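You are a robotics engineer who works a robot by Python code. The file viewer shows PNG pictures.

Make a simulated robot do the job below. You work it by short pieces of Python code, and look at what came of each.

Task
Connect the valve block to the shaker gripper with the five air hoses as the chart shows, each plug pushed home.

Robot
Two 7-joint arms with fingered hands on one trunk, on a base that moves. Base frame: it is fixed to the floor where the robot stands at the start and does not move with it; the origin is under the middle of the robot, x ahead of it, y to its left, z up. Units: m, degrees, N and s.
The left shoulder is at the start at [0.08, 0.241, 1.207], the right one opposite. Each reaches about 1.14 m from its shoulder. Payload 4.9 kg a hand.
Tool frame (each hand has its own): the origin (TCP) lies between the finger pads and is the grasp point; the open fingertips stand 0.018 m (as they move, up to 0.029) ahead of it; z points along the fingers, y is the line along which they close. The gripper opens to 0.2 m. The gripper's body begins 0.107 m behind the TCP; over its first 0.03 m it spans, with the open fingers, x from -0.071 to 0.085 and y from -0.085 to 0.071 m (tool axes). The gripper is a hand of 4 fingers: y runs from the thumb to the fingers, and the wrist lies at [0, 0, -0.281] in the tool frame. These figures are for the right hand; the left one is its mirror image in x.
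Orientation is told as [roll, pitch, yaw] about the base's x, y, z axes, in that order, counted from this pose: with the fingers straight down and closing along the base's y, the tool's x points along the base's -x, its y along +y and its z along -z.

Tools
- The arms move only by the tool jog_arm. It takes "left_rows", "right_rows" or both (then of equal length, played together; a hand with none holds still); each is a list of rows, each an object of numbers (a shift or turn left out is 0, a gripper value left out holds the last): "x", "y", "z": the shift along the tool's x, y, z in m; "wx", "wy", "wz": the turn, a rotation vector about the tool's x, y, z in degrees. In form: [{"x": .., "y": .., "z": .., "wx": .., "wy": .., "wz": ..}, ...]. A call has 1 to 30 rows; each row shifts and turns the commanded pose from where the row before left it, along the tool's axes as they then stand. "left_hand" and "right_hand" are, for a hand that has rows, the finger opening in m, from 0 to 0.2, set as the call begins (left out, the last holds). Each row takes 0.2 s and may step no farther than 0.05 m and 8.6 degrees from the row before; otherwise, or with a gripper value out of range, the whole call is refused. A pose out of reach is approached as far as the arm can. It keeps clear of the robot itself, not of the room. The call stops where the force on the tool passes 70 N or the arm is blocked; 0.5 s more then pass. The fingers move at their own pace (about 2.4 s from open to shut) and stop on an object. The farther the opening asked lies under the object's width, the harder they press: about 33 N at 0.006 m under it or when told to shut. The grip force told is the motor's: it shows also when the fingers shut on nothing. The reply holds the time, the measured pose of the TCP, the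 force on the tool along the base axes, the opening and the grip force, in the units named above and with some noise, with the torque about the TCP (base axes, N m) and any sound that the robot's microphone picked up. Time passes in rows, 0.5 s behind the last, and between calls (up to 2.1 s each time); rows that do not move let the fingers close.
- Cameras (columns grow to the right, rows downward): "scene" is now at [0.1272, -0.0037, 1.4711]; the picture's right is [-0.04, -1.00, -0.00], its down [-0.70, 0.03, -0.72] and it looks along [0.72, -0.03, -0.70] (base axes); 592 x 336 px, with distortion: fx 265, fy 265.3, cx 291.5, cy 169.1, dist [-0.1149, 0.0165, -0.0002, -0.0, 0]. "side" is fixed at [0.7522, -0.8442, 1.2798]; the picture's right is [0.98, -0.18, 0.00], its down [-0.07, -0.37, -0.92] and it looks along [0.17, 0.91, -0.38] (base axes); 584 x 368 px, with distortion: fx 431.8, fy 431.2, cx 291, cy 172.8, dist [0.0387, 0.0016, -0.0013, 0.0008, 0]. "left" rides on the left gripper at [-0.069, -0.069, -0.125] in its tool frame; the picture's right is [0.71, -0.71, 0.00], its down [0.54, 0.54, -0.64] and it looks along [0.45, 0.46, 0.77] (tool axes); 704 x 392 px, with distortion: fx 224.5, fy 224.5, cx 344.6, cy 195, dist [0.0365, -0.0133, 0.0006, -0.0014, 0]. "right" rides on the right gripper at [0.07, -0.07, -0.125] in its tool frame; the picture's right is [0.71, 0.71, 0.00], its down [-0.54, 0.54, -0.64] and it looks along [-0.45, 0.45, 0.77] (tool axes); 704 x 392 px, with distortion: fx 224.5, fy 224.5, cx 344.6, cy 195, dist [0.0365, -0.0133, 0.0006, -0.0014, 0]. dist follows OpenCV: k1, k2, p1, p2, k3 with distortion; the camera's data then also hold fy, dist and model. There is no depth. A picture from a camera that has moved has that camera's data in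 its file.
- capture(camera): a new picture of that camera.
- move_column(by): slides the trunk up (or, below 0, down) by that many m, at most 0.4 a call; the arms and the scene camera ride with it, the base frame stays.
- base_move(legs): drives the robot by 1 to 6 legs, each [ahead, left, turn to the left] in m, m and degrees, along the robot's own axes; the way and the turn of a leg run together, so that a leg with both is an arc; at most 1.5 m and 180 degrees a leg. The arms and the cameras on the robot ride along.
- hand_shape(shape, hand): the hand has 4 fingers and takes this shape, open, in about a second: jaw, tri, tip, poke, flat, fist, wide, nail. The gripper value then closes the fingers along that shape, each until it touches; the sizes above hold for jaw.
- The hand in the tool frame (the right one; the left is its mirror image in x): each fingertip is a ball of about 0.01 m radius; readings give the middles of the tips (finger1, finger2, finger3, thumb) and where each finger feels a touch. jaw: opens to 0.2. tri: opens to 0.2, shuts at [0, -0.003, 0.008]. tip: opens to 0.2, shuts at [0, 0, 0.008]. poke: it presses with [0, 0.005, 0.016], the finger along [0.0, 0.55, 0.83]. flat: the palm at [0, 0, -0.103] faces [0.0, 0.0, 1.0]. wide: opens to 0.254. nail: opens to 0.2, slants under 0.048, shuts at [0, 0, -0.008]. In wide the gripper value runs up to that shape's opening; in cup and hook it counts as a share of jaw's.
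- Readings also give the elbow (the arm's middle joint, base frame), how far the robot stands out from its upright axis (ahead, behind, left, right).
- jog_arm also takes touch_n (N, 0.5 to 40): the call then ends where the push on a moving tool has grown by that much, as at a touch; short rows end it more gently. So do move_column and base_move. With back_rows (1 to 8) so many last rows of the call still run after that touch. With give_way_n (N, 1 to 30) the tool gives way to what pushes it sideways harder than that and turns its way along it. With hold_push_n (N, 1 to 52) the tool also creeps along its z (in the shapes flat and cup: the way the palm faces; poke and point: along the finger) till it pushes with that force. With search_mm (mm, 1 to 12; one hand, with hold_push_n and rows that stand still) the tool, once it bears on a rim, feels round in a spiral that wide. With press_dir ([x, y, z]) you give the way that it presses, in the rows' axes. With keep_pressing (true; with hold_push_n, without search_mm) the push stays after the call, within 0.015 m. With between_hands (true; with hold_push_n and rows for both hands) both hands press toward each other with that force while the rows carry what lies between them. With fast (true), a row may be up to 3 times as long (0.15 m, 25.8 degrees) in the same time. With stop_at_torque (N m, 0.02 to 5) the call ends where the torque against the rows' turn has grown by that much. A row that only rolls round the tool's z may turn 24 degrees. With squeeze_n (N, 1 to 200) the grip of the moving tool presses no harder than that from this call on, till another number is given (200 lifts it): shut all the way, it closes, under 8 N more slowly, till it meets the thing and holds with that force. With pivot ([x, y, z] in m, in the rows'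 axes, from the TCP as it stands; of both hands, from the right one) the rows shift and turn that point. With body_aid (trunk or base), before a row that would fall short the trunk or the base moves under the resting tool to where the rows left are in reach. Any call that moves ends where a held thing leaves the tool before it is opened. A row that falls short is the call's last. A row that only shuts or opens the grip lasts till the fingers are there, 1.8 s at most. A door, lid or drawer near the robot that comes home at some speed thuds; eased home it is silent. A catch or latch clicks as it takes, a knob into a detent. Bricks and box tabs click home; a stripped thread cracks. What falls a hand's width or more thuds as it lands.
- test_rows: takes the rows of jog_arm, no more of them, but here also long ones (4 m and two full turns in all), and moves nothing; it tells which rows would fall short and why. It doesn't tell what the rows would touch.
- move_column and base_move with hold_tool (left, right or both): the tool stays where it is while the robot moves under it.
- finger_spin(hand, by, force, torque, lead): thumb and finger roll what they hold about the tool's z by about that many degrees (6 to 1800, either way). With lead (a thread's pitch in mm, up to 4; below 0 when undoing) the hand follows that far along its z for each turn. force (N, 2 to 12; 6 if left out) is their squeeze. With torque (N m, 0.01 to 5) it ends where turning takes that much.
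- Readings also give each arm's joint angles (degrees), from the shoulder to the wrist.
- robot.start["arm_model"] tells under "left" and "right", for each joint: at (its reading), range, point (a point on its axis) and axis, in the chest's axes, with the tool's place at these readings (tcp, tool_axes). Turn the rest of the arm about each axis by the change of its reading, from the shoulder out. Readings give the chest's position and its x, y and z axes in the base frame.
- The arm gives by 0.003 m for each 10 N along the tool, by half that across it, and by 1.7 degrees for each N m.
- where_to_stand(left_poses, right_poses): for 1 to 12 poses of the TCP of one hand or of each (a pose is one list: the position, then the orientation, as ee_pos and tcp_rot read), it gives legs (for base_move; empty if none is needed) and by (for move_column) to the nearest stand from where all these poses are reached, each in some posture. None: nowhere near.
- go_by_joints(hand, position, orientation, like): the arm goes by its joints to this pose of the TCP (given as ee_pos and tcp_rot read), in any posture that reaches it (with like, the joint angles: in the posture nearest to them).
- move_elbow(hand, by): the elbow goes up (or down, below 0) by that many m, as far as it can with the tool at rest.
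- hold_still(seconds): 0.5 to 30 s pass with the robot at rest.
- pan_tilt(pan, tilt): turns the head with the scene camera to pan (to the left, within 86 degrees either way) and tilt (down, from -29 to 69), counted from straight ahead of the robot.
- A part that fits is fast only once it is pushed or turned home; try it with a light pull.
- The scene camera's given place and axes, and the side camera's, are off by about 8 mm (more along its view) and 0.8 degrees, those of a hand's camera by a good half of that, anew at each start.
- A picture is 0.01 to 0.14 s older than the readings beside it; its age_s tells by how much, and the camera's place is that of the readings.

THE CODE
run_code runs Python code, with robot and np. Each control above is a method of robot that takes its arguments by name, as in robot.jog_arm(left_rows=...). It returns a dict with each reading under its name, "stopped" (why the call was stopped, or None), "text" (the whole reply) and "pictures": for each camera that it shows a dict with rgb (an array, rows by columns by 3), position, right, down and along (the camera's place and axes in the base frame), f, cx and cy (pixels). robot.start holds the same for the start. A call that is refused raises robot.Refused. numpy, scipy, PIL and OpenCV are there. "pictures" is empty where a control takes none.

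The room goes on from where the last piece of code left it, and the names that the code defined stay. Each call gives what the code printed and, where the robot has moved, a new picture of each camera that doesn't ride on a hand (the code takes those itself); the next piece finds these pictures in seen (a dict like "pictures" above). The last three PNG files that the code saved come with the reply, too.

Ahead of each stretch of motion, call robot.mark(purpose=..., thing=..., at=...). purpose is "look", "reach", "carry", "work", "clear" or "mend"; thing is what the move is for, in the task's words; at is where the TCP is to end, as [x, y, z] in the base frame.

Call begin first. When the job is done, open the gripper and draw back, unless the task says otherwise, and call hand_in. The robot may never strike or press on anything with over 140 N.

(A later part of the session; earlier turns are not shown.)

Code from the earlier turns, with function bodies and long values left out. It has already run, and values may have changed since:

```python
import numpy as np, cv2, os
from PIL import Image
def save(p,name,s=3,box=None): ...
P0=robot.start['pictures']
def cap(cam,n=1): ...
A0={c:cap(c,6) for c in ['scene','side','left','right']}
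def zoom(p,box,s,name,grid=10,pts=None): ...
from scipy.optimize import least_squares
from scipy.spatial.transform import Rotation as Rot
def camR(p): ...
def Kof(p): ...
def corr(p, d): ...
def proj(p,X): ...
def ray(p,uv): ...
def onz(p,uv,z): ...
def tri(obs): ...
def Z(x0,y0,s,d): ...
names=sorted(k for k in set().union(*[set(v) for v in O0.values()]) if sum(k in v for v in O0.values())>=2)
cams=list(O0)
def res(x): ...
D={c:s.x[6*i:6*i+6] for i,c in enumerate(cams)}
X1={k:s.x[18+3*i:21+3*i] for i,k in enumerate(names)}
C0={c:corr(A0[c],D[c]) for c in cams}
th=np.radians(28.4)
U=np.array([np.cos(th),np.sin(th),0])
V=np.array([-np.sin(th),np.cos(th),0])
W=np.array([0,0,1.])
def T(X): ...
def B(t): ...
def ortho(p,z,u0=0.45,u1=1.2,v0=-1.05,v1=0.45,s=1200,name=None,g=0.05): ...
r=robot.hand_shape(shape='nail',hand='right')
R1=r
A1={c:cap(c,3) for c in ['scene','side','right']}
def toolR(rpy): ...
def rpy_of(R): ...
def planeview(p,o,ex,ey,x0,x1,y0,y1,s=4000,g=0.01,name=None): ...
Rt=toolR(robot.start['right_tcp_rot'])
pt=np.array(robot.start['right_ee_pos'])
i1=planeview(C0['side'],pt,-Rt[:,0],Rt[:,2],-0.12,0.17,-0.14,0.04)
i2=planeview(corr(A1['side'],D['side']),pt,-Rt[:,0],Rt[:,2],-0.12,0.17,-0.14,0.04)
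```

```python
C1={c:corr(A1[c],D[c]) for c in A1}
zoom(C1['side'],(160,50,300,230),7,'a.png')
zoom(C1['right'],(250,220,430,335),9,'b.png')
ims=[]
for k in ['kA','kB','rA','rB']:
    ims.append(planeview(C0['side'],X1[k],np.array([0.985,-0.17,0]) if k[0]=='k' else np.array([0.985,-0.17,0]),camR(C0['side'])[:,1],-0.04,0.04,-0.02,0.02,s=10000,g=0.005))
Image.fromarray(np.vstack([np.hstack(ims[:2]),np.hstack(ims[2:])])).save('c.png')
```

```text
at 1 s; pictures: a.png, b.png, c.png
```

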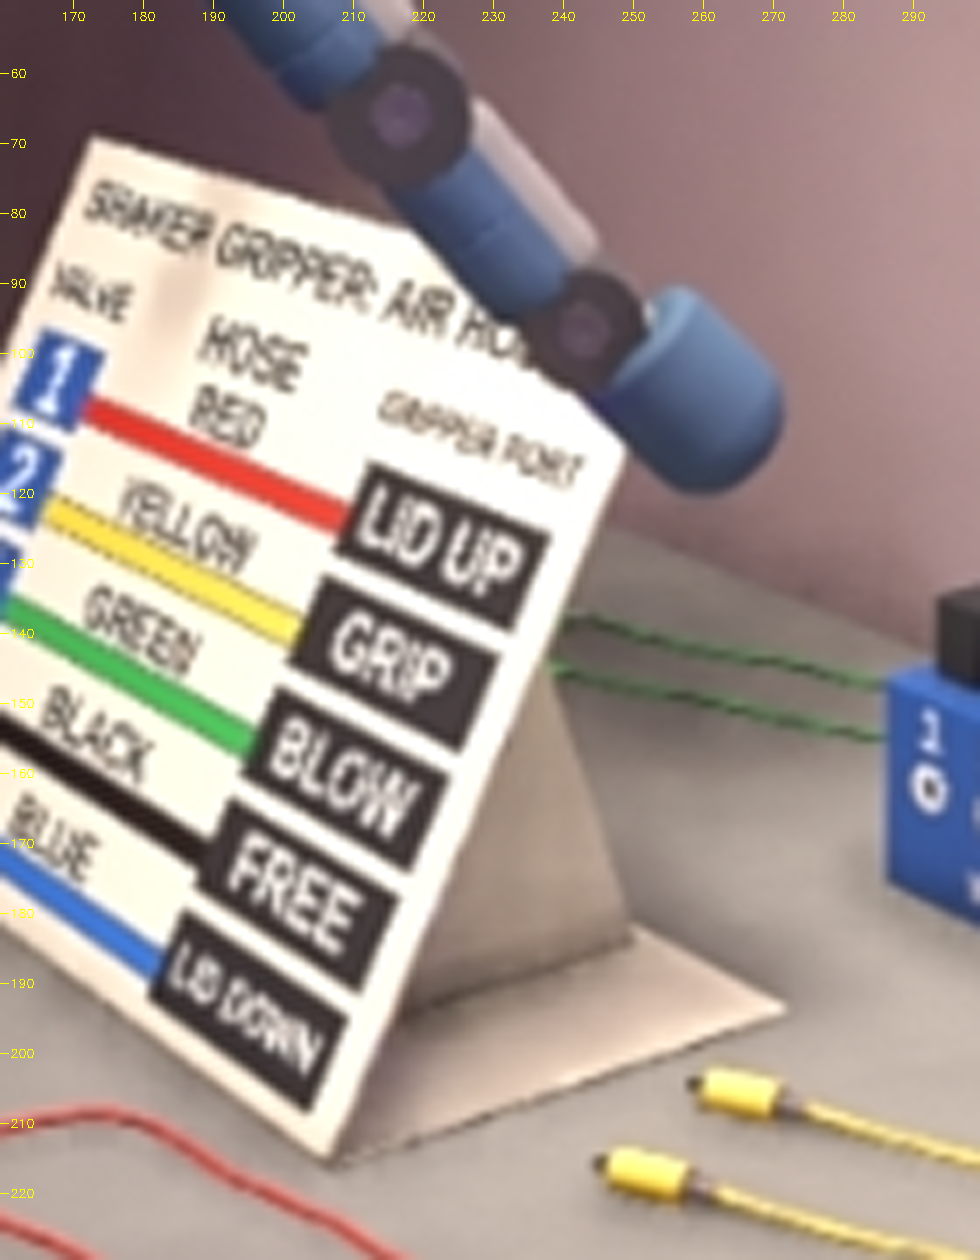

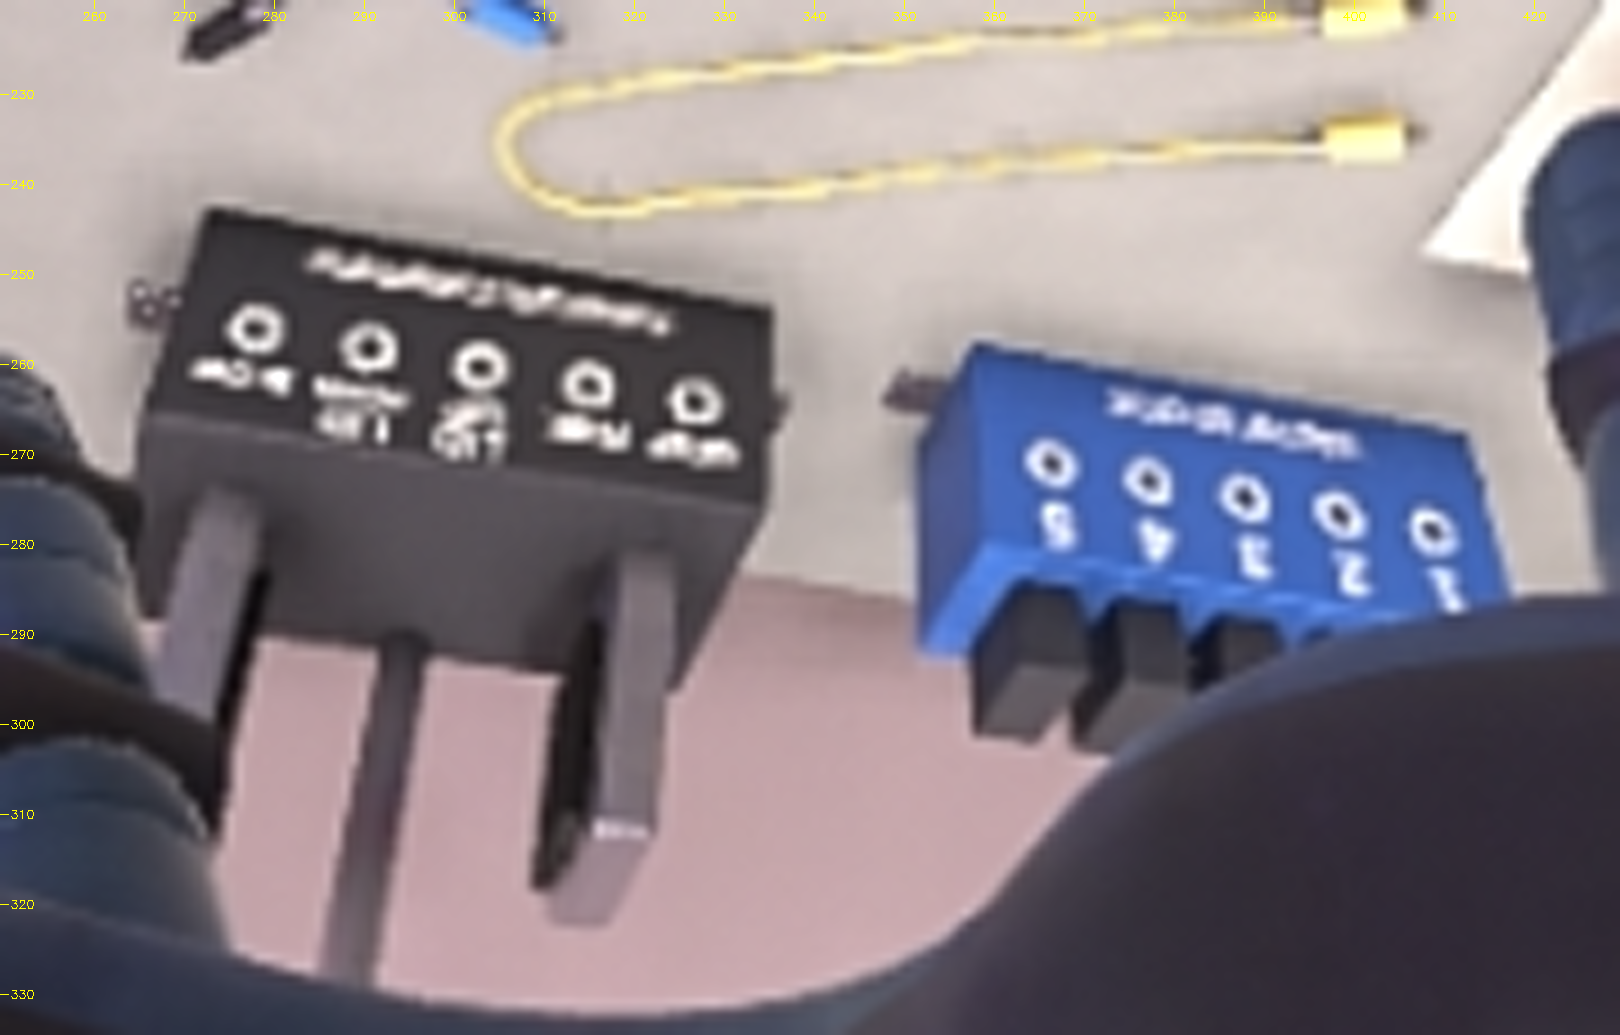

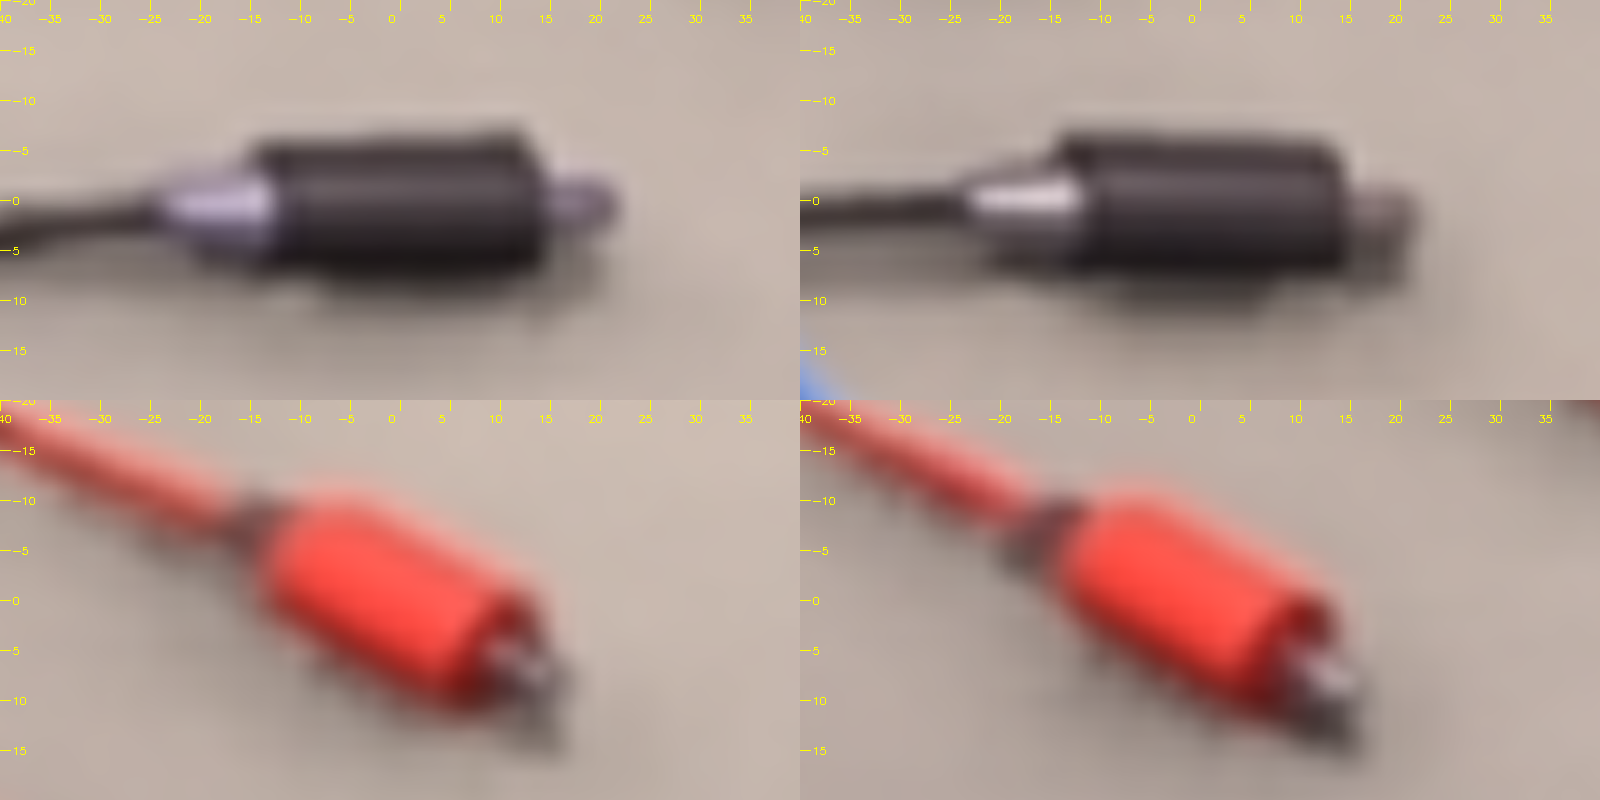

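```python
def sd(X,Y): return np.array([230+X/6-.5,110+Y/6-.5])
def sc(X,Y): return np.array([230+X/8-.5,50+Y/8-.5])
def rb(X,Y): return np.array([250+X/9-.5,220+Y/9-.5])
def t3(*o):
    X=tri(o); return T(X),[np.round(proj(p,X)[0]-uv,1) for p,uv in o]
print('Ljaw top front',t3((C0['side'],sd(992,182)),(C0['scene'],sc(418,245)),(C1['right'],rb(622,828))))
print('Ljaw bottom front',t3((C0['side'],sd(972,432)),(C0['scene'],sc(424,422)),(C1['right'],rb(648,555))))
print('Rjaw top front',t3((C0['side'],sd(1365,297)),(C0['scene'],sc(658,185))))
print('Rjaw bot front',t3((C0['side'],sd(1328,570)),(C0['scene'],sc(654,352)),(C1['right'],rb(226,492))))
print('lid front',t3((C0['side'],sd(1236,82)),(C0['scene'],sc(517,108))))
print('post base',t3((C0['side'],sd(1275,440)),(C1['right'],rb(402,634))))
print('sol5 top front right',t3((C0['side'],sd(678,262)),(C0['scene'],sc(203,458))))
print('chart TR',t3((C0['side'],np.array([257.3,94.3])),(C0['scene'],np.array([80+943/6-.5,599/6-.5]))))
print('chart TL',t3((C0['side'],np.array([160+92/7-.5,50+137/7-.5])),(C0['scene'],np.array([80+42/6-.5,886/6-.5])),(C0['left'],np.array([814/2.5-.5,598/2.5-.5]))))
print('gusset foot',T(onz(C0['side'],(160+632/7,50+938/7),0.801)))
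AM=robot.start['arm_model']
def fk(h,q):
    m=AM[h]; R=np.eye(3); t=np.zeros(3); pts=[];axs=[]
    for i in range(7):
        a=np.array(m['axis'][i]);a=a/np.linalg.norm(a);p=np.array(m['point'][i])
        pts.append(R@p+t);axs.append(R@a)
        Ri=Rot.from_rotvec(a*np.radians(q[i]-m['at'][i])).as_matrix()
        t=R@(p-Ri@p)+t; R=R@Ri
    return R@np.array(m['tcp'])+t, R@np.array(m['tool_axes']).T, np.array(pts), np.array(axs)
for h in ['left','right']:
    p,R,pts,_=fk(h,AM[h]['at']); print(h,np.linalg.norm(pts[3]-pts[1]),np.linalg.norm(pts[5]-pts[3]))
```

```text
Ljaw top front (array([ 0.9979, -0.5467,  0.9859]), [array([ 0.3, -0.1]), array([0.1, 0.4]), array([0.1, 0.5])])
Ljaw bottom front (array([ 0.9994, -0.5466,  0.8867]), [array([-0.3, -0.2]), array([-0.2, -0.4]), array([-0.2, -0.7])])
Rjaw top front (array([ 0.9993, -0.6939,  0.9848]), [array([ 0.1, -0.2]), array([0. , 0.1])])
Rjaw bot front (array([ 0.9995, -0.6967,  0.887 ]), [array([0.1, 0.1]), array([-0. , -0.4]), array([ 0.3, -0.5])])
lid front (array([ 1.0251, -0.621 ,  1.0345]), [array([-0.1,  0.2]), array([-0. , -0.1])])
post base (array([ 1.0834, -0.6222,  0.8869]), [array([ 0.2, -0.4]), array([ 0.1, -0.3])])
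sol5 top front right (array([ 0.9782, -0.41  ,  0.9188]), [array([-0.4,  0.7]), array([-0.1, -0.5])])
chart TR (array([ 0.8156, -0.2883,  1.0653]), [array([-0.1,  0.2]), array([-0. , -0.2])])
chart TL (array([0.8066, 0.1356, 1.067 ]), [array([-0.1,  0.6]), array([1.3, 0.2]), array([-0.8,  2.4])])
gusset foot [ 0.8467 -0.1995  0.801 ]
left 0.4490732011599 0.4149015545885553
right 0.44907074052981893 0.41480601490335217
at 1 s; pictures: none, as the robot has not moved
```

```python
def dirv(a): a=np.radians(a); return np.cos(a)*U+np.sin(a)*V
FT={'right':np.array([-1,1,0])/2**.5,'left':np.array([1,1,0])/2**.5}   # "front" in the tool frame (opposite the camera)
def handR(h,ang,tilt=0,roll=0,ft=None):
    # tool axes in base: front along table angle ang, fingers down, leaning back by tilt, rolled about the plug axis
    ft=FT[h] if ft is None else ft
    f=dirv(ang); z=-W; l=np.cross(z,f)
    Mt=np.array([ft,np.cross([0,0,1.],ft),[0,0,1.]]).T
    R=np.array([f,l,z]).T@Mt.T
    R=Rot.from_rotvec(l*np.radians(tilt)).as_matrix()@R
    R=Rot.from_rotvec(f*np.radians(roll)).as_matrix()@R
    return R
Rr=handR('right',0,10); print(Rr@FT['right'],Rr[:,2],U)
def ik(h,p,R,q0,wq=0.002):
    lo,hi=np.array(AM[h]['range']).T
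    def f(q):
        pp,RR,_,_=fk(h,q)
        return np.r_[(pp-p)*10,Rot.from_matrix(RR@R.T).as_rotvec()*3,(q-q0)*wq*0.1]
    s=least_squares(f,np.clip(q0,lo+1,hi-1),bounds=(lo,hi))
    pp,RR,pts,_=fk(h,s.x)
    return s.x,np.linalg.norm(pp-p),pts
PL={'yA':(0.7967,-0.3381,115),'yB':(0.7388,-0.3664,115),'rA':(0.674,-0.49,-80),'rB':(0.6105,-0.502,-80),'bA':(0.7645,-0.6185,68),'bB':(0.825,-0.6426,68),'kA':(0.862,-0.7325,-38),'kB':(0.822,-0.7836,-38),'gA':(1.037,0.16,108),'gB':(0.975,0.135,108)}
def evalstand(bu,bv,hd,dz):
    Rb=Rot.from_euler('z',28.4+hd,degrees=True).as_matrix(); c=B([bu,bv,1.2076+dz])
    for h,keys in [('right',['yA','yB','rA','rB','bA','kB','V1','V5','G1','G5']),('left',['gA','gB','V3','G5','V1'])]:
        for k in keys:
            if k in PL: u,v,a=PL[k]; p=B([u,v,0.815])-0.026*dirv(a); R=handR(h,a,4)
            else: p=X1[k]-0.045*U+0.01*W; R=handR(h,0,6)
            q0=np.array(AM[h]['at']); q0[6]=0
            q,e,pts=ik(h,Rb.T@(p-c),Rb.T@R,q0)
            print(h,k,np.round(q),round(e,4),'elbow',np.round(T(Rb@pts[3]+c),2),'d',round(np.linalg.norm(pts[5]-pts[1]),2))
evalstand(0.2,-0.33,0,0.1)
```

```text
[0.8663 0.4684 0.1736] [ 0.1527  0.0826 -0.9848] [0.8796 0.4756 0.    ]
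right yA [  32.   71. -101.  101.   72.  -81.  -88.] 0.0 elbow [ 0.65 -0.76  1.16] d 0.61
right yB [  38.   72. -105.  111.   70.  -80.  -83.] 0.0 elbow [ 0.63 -0.8   1.16] d 0.55
right rA [  56.   41.  -98.  126.   42. -115.   99.] 0.0 elbow [ 0.47 -0.79  0.97] d 0.46
right rB [  64.   43. -109.  135.   42. -115.  104.] 0.0 elbow [ 0.44 -0.82  0.97] d 0.41
right bA [  69.   73. -108.  116.   68.  -78.  -62.] 0.0 elbow [ 0.46 -0.95  1.17] d 0.53
right kB [ 75.  63. -96. 106.  58. -91.  25.] 0.0 elbow [ 0.42 -0.94  1.1 ] d 0.58
right V1 [ 10.  69. -86.  78.  64. -87.  23.] 0.0 elbow [ 0.7  -0.6   1.16] d 0.72
right V5 [ 29.  68. -89.  91.  63. -88.  16.] 0.0 elbow [ 0.66 -0.74  1.14] d 0.66
right G1 [ 45.  68. -91.  95.  63. -88.   5.] 0.0 elbow [ 0.6  -0.83  1.14] d 0.64
right G5 [ 58.  69. -91.  93.  66. -85. -10.] 0.0 elbow [ 0.53 -0.9   1.15] d 0.65
left gA [  36.   77.  -99.   43.  -95.   76. -108.] 0.0 elbow [0.65 0.13 1.21] d 0.83
left gB [  46.   79. -104.   66.  -97.   76.  -95.] 0.0 elbow [0.61 0.2  1.22] d 0.77
left V3 [   4.  109. -147.   80.  -42.   40.  172.] 0.0198 elbow [ 0.71 -0.08  1.42] d 0.71
left G5 [ -42.   79. -147.    2.  -33.   71.  172.] 0.0176 elbow [ 0.58 -0.4   1.19] d 0.86
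left V1 [  11.  111. -147.   86.  -46.   37.  172.] 0.0163 elbow [ 0.7  -0.03  1.44] d 0.69
at 1 s; pictures: none, as the robot has not moved
```

```python
LOG=[]
def show(r,h='right',full=False):
    global last
    last=r; LOG.append(r)
    if full: print(r['text']); return
    p=np.array(r[h+'_ee_pos'])
    extra={k:v for k,v in r.items() if k not in robot.start and k not in('pictures',)}
    print('t',r['time_s'],'stop',r['stopped'],'| T',T(p),'rpy',r[h+'_tcp_rot'],'F',np.round(T(r[h+'_force']),1),'M',np.round(T(r[h+'_moment']),2),'open',r[h+'_opening'],'grip',r[h+'_gripper_force'],'q',r[h+'_joint angles'],'elb',np.round(T(r[h+'_elbow']),2),extra)
robot.mark(purpose='reach',thing='yellow air hose',at=list(B([0.835,-0.737,1.27])))
r=robot.hand_shape(shape='jaw',hand='right'); show(r)
r=robot.move_column(by=0.10); show(r)
r=robot.base_move(legs=[[0.256,-0.312,28.3]]); show(r,full=True)
print(T([*r['robot x, y, heading'][:2],0]))
```

```text
t 1.8 stop None | T [ 0.4056 -0.6484  1.1524] rpy [0.0, 0.1, 0.0] F [0.4 0.1 0.8] M [ 0.03  0.01 -0.01] open 0.1997 grip 0.1 q [56.7, 93.7, -63.9, 96.0, 96.9, -115.3, -48.3] elb [ 0.03 -0.69  1.25] {}
t 3.5 stop None | T [ 0.4065 -0.6487  1.2514] rpy [0.0, 0.1, 0.0] F [0.1 0.  0.3] M [-0.02 -0.01 -0.01] open 0.2 grip 0.1 q [56.7, 93.8, -63.9, 96.0, 96.9, -115.3, -48.3] elb [ 0.03 -0.69  1.36] {}
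time_s: 6.6
left_ee_pos: [0.8266, 0.4261, 1.2792]
left_tcp_rot: [0.2, 0.1, 28.6]
left_force: [-0.8, 0.3, 1.0]
left_moment: [0.0, -0.02, 0.02]
left_opening: 0.1999
left_gripper_force: 0.0
left_shape: jaw
left_fingertips: [[-0.1101, 0.0001, 0.0074], [-0.0005, 0.1102, 0.0073], [0.1102, -0.0002, 0.0078], [0.0007, -0.1093, 0.0078]]
left_joint angles: [45.8, 106.7, -77.8, 75.5, -76.5, 105.4, -56.7]
left_elbow: [0.4253, 0.4137, 1.4398]
right_ee_pos: [1.0811, -0.2471, 1.2518]
right_tcp_rot: [-0.1, 0.1, 28.5]
right_force: [0.3, -0.2, 0.5]
right_moment: [-0.02, -0.01, -0.01]
right_opening: 0.2
right_gripper_force: 0.1
right_shape: jaw
right_fingertips: [[0.1094, 0.0, 0.0076], [-0.0005, 0.1091, 0.0077], [-0.1103, -0.0001, 0.0079], [-0.0003, -0.1102, 0.008]]
right_joint angles: [56.7, 93.8, -63.8, 96.1, 97.0, -115.4, -48.2]
right_elbow: [0.91, -0.5836, 1.3553]
trunk travel left (down, up): [-0.324, 0.516]
robot x, y, heading: [0.3141, -0.2328, 28.6]
stands out: [0.886, 0.3, 0.596, 0.679]
chest position: [0.321, -0.2326, 1.3058]
chest axes: [[0.8781, 0.4785, -0.0052], [-0.4785, 0.8781, 0.0004], [0.0048, 0.0021, 1.0]]
head pan, tilt: [-2.1, 43.8]
[ 0.1656 -0.3542  0.    ]
at 7 s; pictures: scene, side
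```

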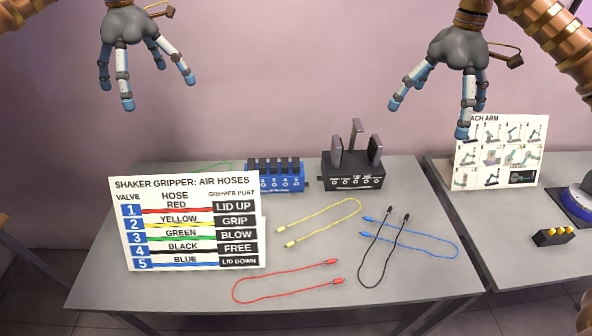

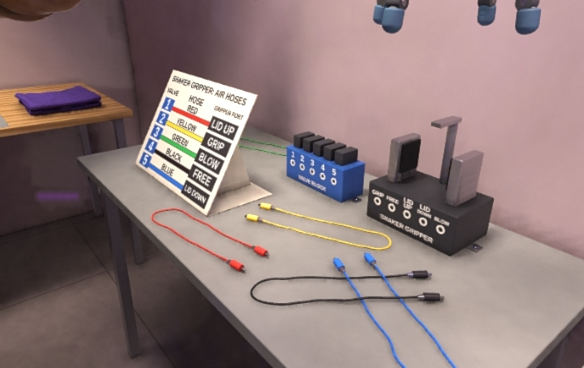

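```python
from scipy.spatial.transform import Slerp
from scipy.interpolate import PchipInterpolator
def pose(r=None,h='right'):
    r=last if r is None else r
    return np.array(r[h+'_ee_pos'],float),toolR(r[h+'_tcp_rot'])
def mkrows(p0,R0,wps,step=0.035,ang=7.5,nmin=1,ease=True,smooth=True):
    # wps: list of (p,R); smooth path through them
    P=[p0]+[np.array(w[0],float) for w in wps]; Rs=[R0]+[w[1] for w in wps]
    L=[0]
    for i in range(1,len(P)):
        a=np.degrees(Rot.from_matrix(Rs[i-1].T@Rs[i]).magnitude())
        L.append(L[-1]+max(np.linalg.norm(P[i]-P[i-1])/step,a/ang,1e-3))
    L=np.array(L)
    fp=PchipInterpolator(L,np.array(P)) if (len(P)>2 and smooth) else (lambda s:np.array([np.interp(s,L,np.array(P)[:,k]) for k in range(3)]).T)
    sl=Slerp(L,Rot.from_matrix(np.array(Rs)))
    n=max(nmin,int(np.ceil(L[-1]-1e-6))+(1 if ease and L[-1]>3 else 0))
    while True:
        w=np.ones(n)
        if ease and n>3: w[0]=w[-1]=0.5
        s=np.clip(np.r_[0,np.cumsum(w)]/w.sum()*L[-1],0,L[-1])
        pp=fp(s); RR=sl(s).as_matrix()
        rows=[];ok=True
        for i in range(n):
            d=RR[i].T@(pp[i+1]-pp[i]); wv=np.degrees(Rot.from_matrix(RR[i].T@RR[i+1]).as_rotvec())
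            if np.linalg.norm(d)>0.049 or np.linalg.norm(wv)>8.5: ok=False;break
            rows.append(dict(x=float(d[0]),y=float(d[1]),z=float(d[2]),wx=float(wv[0]),wy=float(wv[1]),wz=float(wv[2])))
        if ok: return rows
        n+=1
CMD={}
def go(wps,h='right',hand=None,step=0.035,ang=7.5,nmin=1,test=False,start=None,extra=0,smooth=True,**kw):
    p0,R0=pose(h=h) if start is None else start
    rows=mkrows(p0,R0,wps,step,ang,nmin,smooth=smooth)+[dict(x=0.0)]*extra
    if test:
        print(len(rows),robot.test_rows(**{h+'_rows':rows[:30]})['text']); return
    for i in range(0,len(rows),30):
        a={h+'_rows':rows[i:i+30]}
        if hand is not None and i==0: a[h+'_hand']=hand
        r=robot.jog_arm(**a,**kw); show(r,h)
        if r['stopped']: break
    CMD[h]=(np.array(wps[-1][0],float),wps[-1][1])
    p,R=pose(h=h)
    print(' err',np.round(T(p-wps[-1][0])*1000,1),np.round(np.degrees(T(Rot.from_matrix(R@wps[-1][1].T).as_rotvec())),2))
    return r
VIEWS=[]
def snap(cams=('right',),n=4,tag=''):
    out={}
    for c in cams:
        ims=[];ps=[]
        for i in range(n):
            p=robot.capture(camera=c)['pictures'][c]; ims.append(p['rgb'].astype(np.float32)); ps.append(p)
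        q=dict(p); q['rgb']=np.clip(np.mean(ims,0)+0.5,0,255).astype(np.uint8)
        for k in ['position','right','down','along']: q[k]=np.mean([x[k] for x in ps],0)
        q['spread']=np.std([x['position'] for x in ps],0); q['cam']=c; q['tag']=tag; q['read']=last
        out[c]=q; VIEWS.append(q)
    return out
S2=snap(('right','scene','side'),tag='stand')
print(S2['right']['spread'])
wp=[(B([0.79,-0.53,1.0]),handR('right',70,0))]
go(wp,test=True)
robot.mark(purpose='reach',thing='yellow air hose plug',at=list(B([0.808,-0.362,0.815])))
go(wp,hand=0.044)
S3=snap(('right','scene','side'),tag='way')
print(last['right_fingertips'])
save(S2['right'],'a.png',2);save(S3['right'],'b.png',2.5)
```

```text
[0. 0. 0.]
11 every row is in reach
right fingertips at the last pose, as now bent (base frame): [[0.879, -0.179, 0.993], [0.857, -0.026, 0.993], [1.01, -0.002, 0.993], [1.033, -0.156, 0.993]]
t 9.8 stop None | T [ 0.7884 -0.5289  1.0026] rpy [0.1, -0.3, 53.3] F [ 0.6  0.9 -0.9] M [-0.01  0.02  0.  ] open 0.0442 grip 0.1 q [46.9, 89.7, -92.0, 113.8, 88.6, -87.8, -47.8] elb [ 0.58 -0.9   1.3 ] {"right joints allow a turn about the tool's z of": [220.0, -120.0]}
 err [-1.6  1.1  2.6] [ 0.22 -0.23 -0.1 ]
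[[0.0251, -0.0005, 0.0055], [-0.0001, 0.0251, 0.0057], [-0.0244, 0.0, 0.0058], [-0.0001, -0.0287, 0.0062]]
at 10 s; pictures: scene, side, a.png, b.png
```

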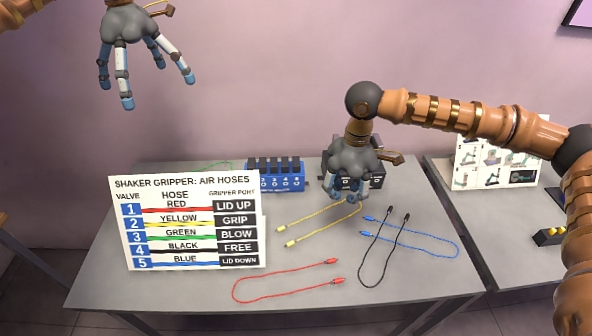

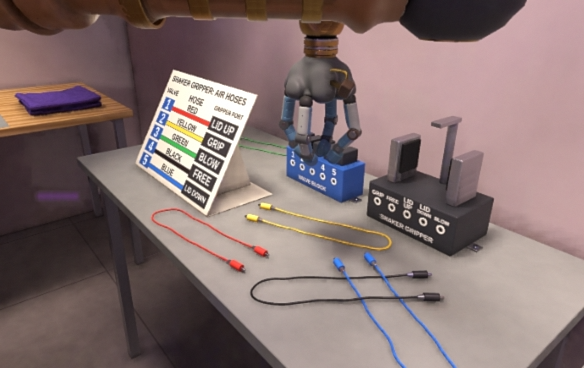

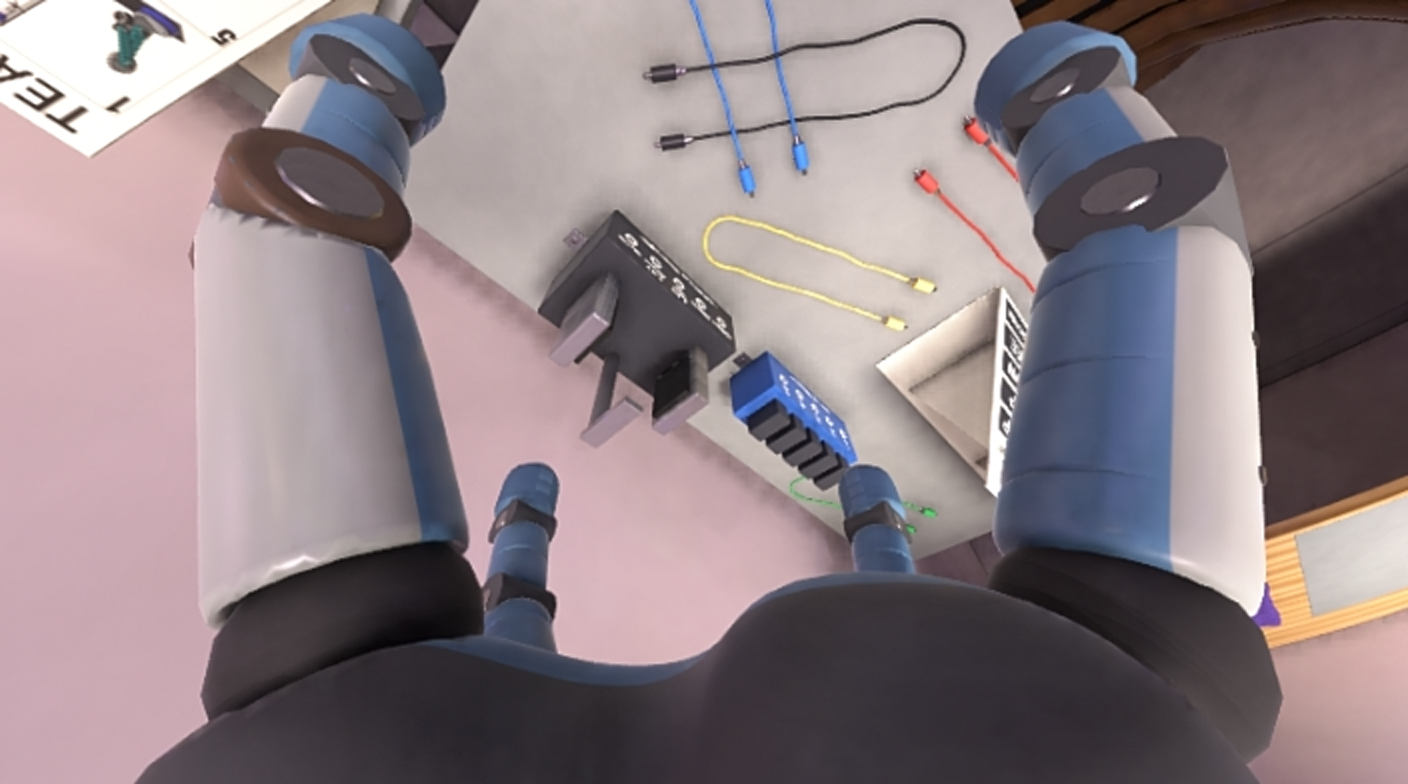

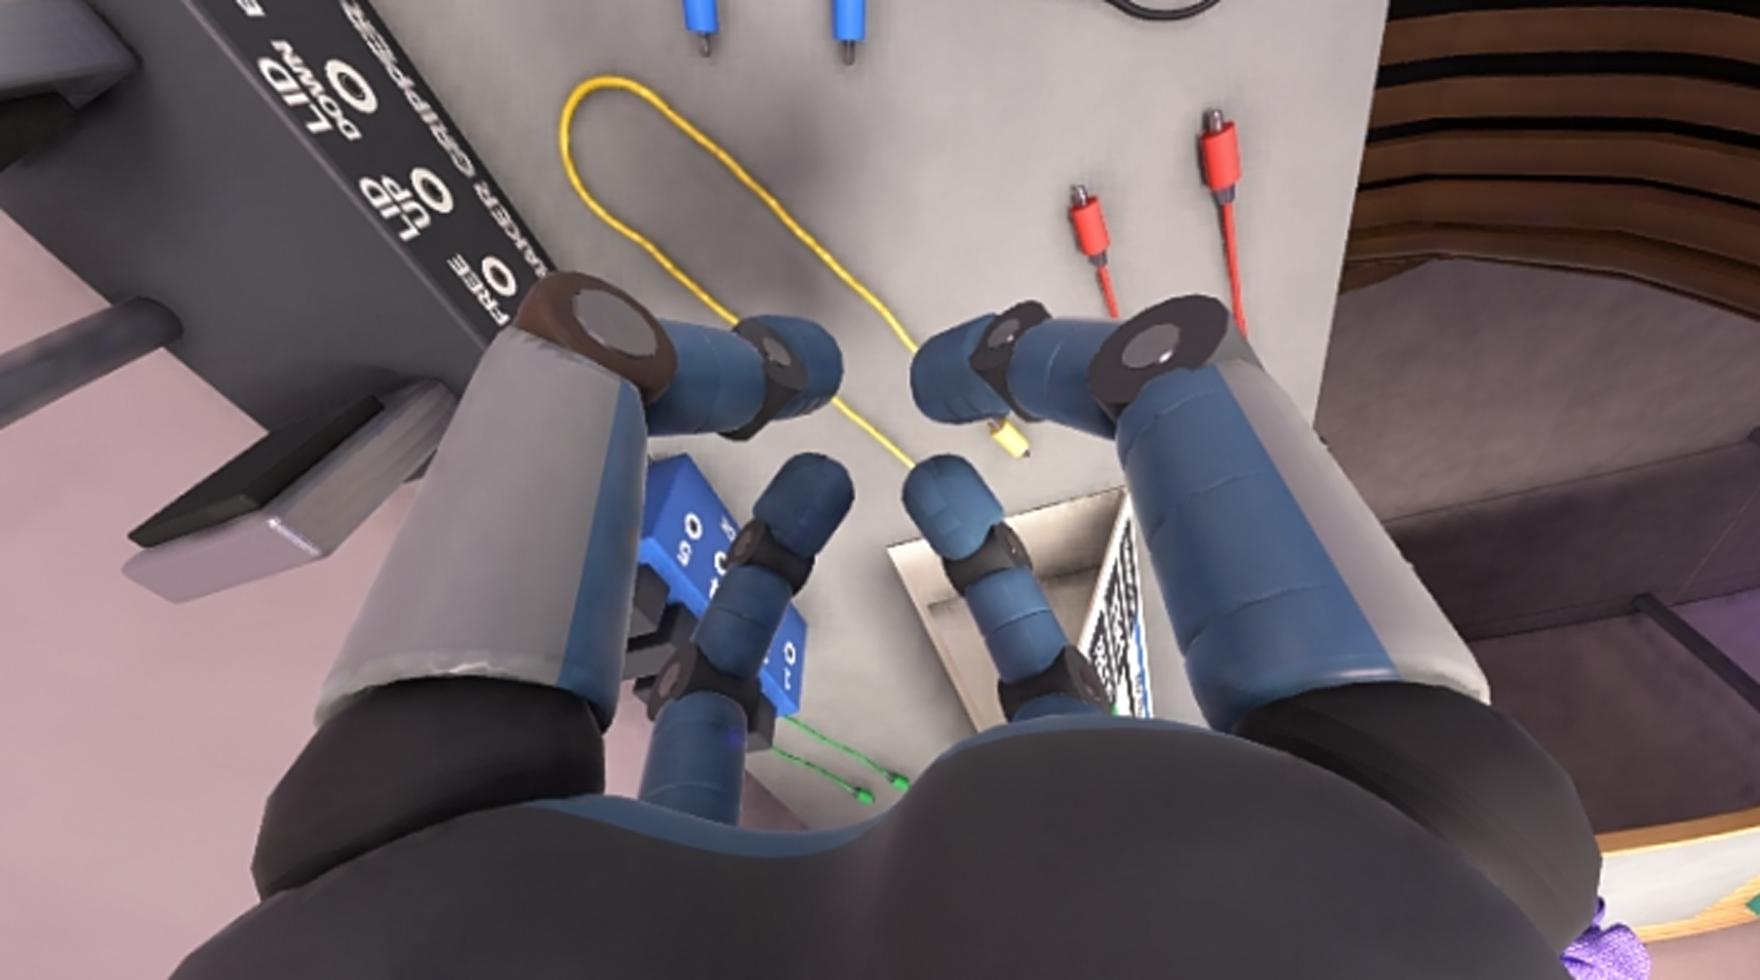

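```python
def relcam(p,r,h='right'):
    pt,Rt=pose(r,h); return Rt.T@(p['position']-pt), Rt.T@camR(p)
for p,r in [(P0['right'],robot.start),(A1['right'],R1),(S2['right'],S2['right']['read']),(S3['right'],S3['right']['read'])]:
    t,R=relcam(p,r); print(t,R.T.ravel(),p['age_s'])
p=robot.capture(camera='right')['pictures']['right']; t,R=relcam(p,last); print(t,p['position'],S3['right']['position'],p['age_s'])
S3b=snap(('right','side','scene'),tag='way2')
pt,Rt=pose()
tips=np.array(last['right_fingertips'])@Rt.T+pt
tips2=np.array([[0.032,0,0.008],[0,0.032,0.008],[-0.032,0,0.008],[0,-0.032,0.008]])@Rt.T+pt
zoom(S3b['right'],(200,100,500,300),5,'a.png',pts=np.r_[proj(S3b['right'],tips),proj(S3b['right'],tips2)])
q=corr(S3b['side'],D['side'])
zoom(q,(260,30,390,190),8,'b.png',pts=np.r_[proj(q,tips),proj(q,tips2)]);
```

```text
[ 0.0681 -0.071  -0.1243] [ 0.7081  0.7062 -0.0015 -0.5421  0.5422 -0.642  -0.4525  0.4554  0.7667] 0.019
[ 0.0682 -0.0709 -0.1243] [ 0.7081  0.7062 -0.0011 -0.5416  0.5421 -0.6425 -0.4531  0.4555  0.7663] 0.021
[ 0.0717 -0.0703 -0.1255] [ 0.7068  0.7074 -0.0027 -0.5418  0.5388 -0.6451 -0.4548  0.4574  0.7641] 0.039
[ 0.0706 -0.0701 -0.1237] [ 0.7084  0.7059 -0.0005 -0.5412  0.5426 -0.6424 -0.4532  0.4553  0.7664] 0.048
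[ 0.0706 -0.0701 -0.1237] [ 0.9589 -0.1894  1.1258] [ 0.9589 -0.1894  1.1258] 0.048
at 10 s; pictures: a.png, b.png
```

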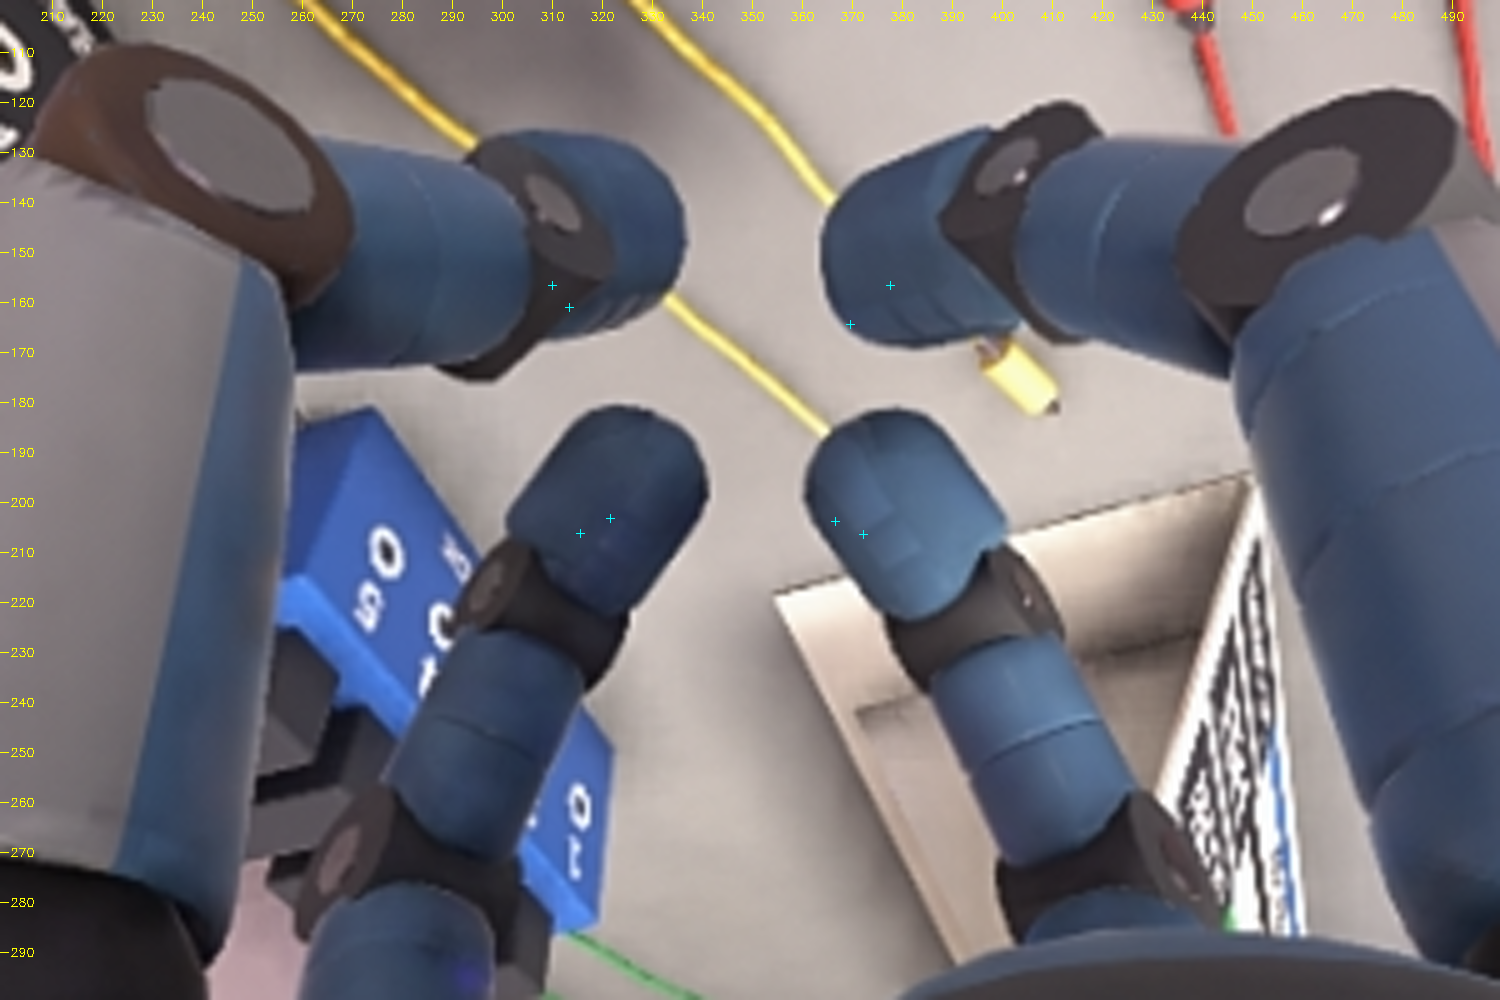

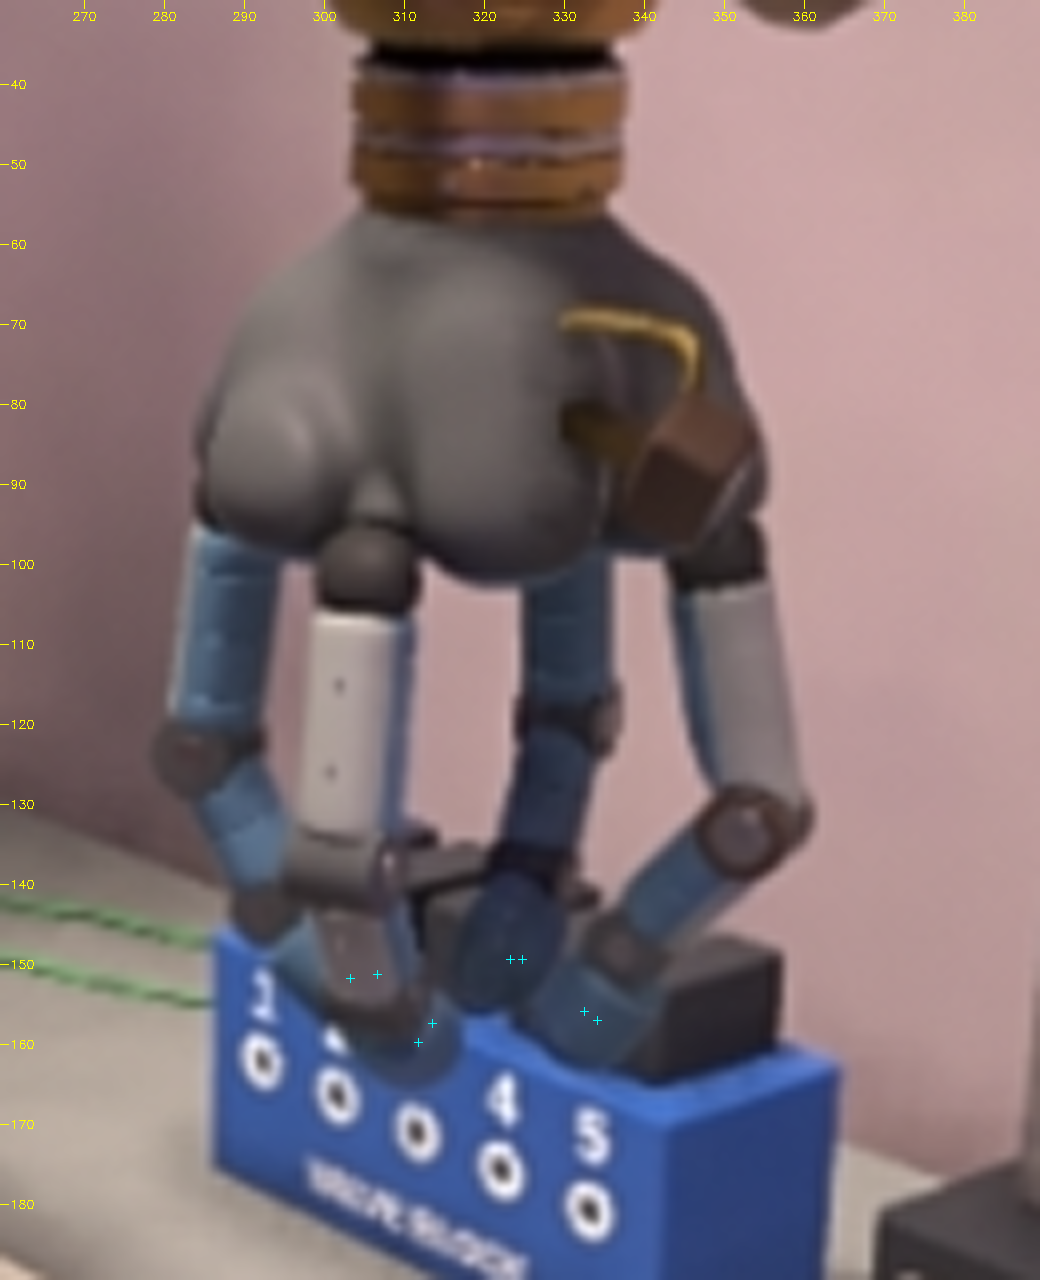

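```python
def graspTCP(c,ang,tilt,back=0.009,d=0.017,zt=0.0057,h='right',ztip=0.810):
    # TCP so that the front pair of tips stands 'back' behind the body's middle c, tips' middles at height ztip
    R=handR(h,ang,tilt)
    pin=np.array(c,float)-back*dirv(ang); pin[2]=ztip
    return pin-R@(FT[h]*d+np.array([0,0,zt])),R
pg,Rg=graspTCP(X1['yA'],115,5)
print(T(pg))
wp=[(pg+0.055*W-0.012*dirv(115),Rg)]
go(wp,step=0.03,extra=2)
print(last['right_fingertips'])
S4=snap(('right','scene','side'),tag='yA above')
print(relcam(S4['right'],last)[0])
save(S4['right'],'a.png',2.5)
zoom(S4['side'],(200,60,360,240),7,'b.png');
```

```text
[ 0.8079 -0.3621  0.8142]
t 12.6 stop None | T [ 0.8099 -0.3719  0.867 ] rpy [3.7, -3.3, 98.4] F [-0.9  0.2  0.2] M [0.02 0.02 0.04] open 0.0444 grip 0.0 q [28.4, 79.1, -99.7, 98.2, 81.2, -78.6, -88.9] elb [ 0.65 -0.77  1.22] {'left_mean force': [0.1, -0.03, 0.06], 'right_mean force': [0.09, -0.03, -0.14], "right joints allow a turn about the tool's z of": [280.0, -80.0]}
 err [-3.1  1.1 -2.2] [-0.16  0.23  0.12]
[[0.0305, -0.0004, 0.008], [-0.0008, 0.0312, 0.0077], [-0.0309, 0.0002, 0.0086], [0.0002, -0.0313, 0.0083]]
[ 0.0696 -0.0706 -0.1238]
at 13 s; pictures: scene, side, a.png, b.png
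```

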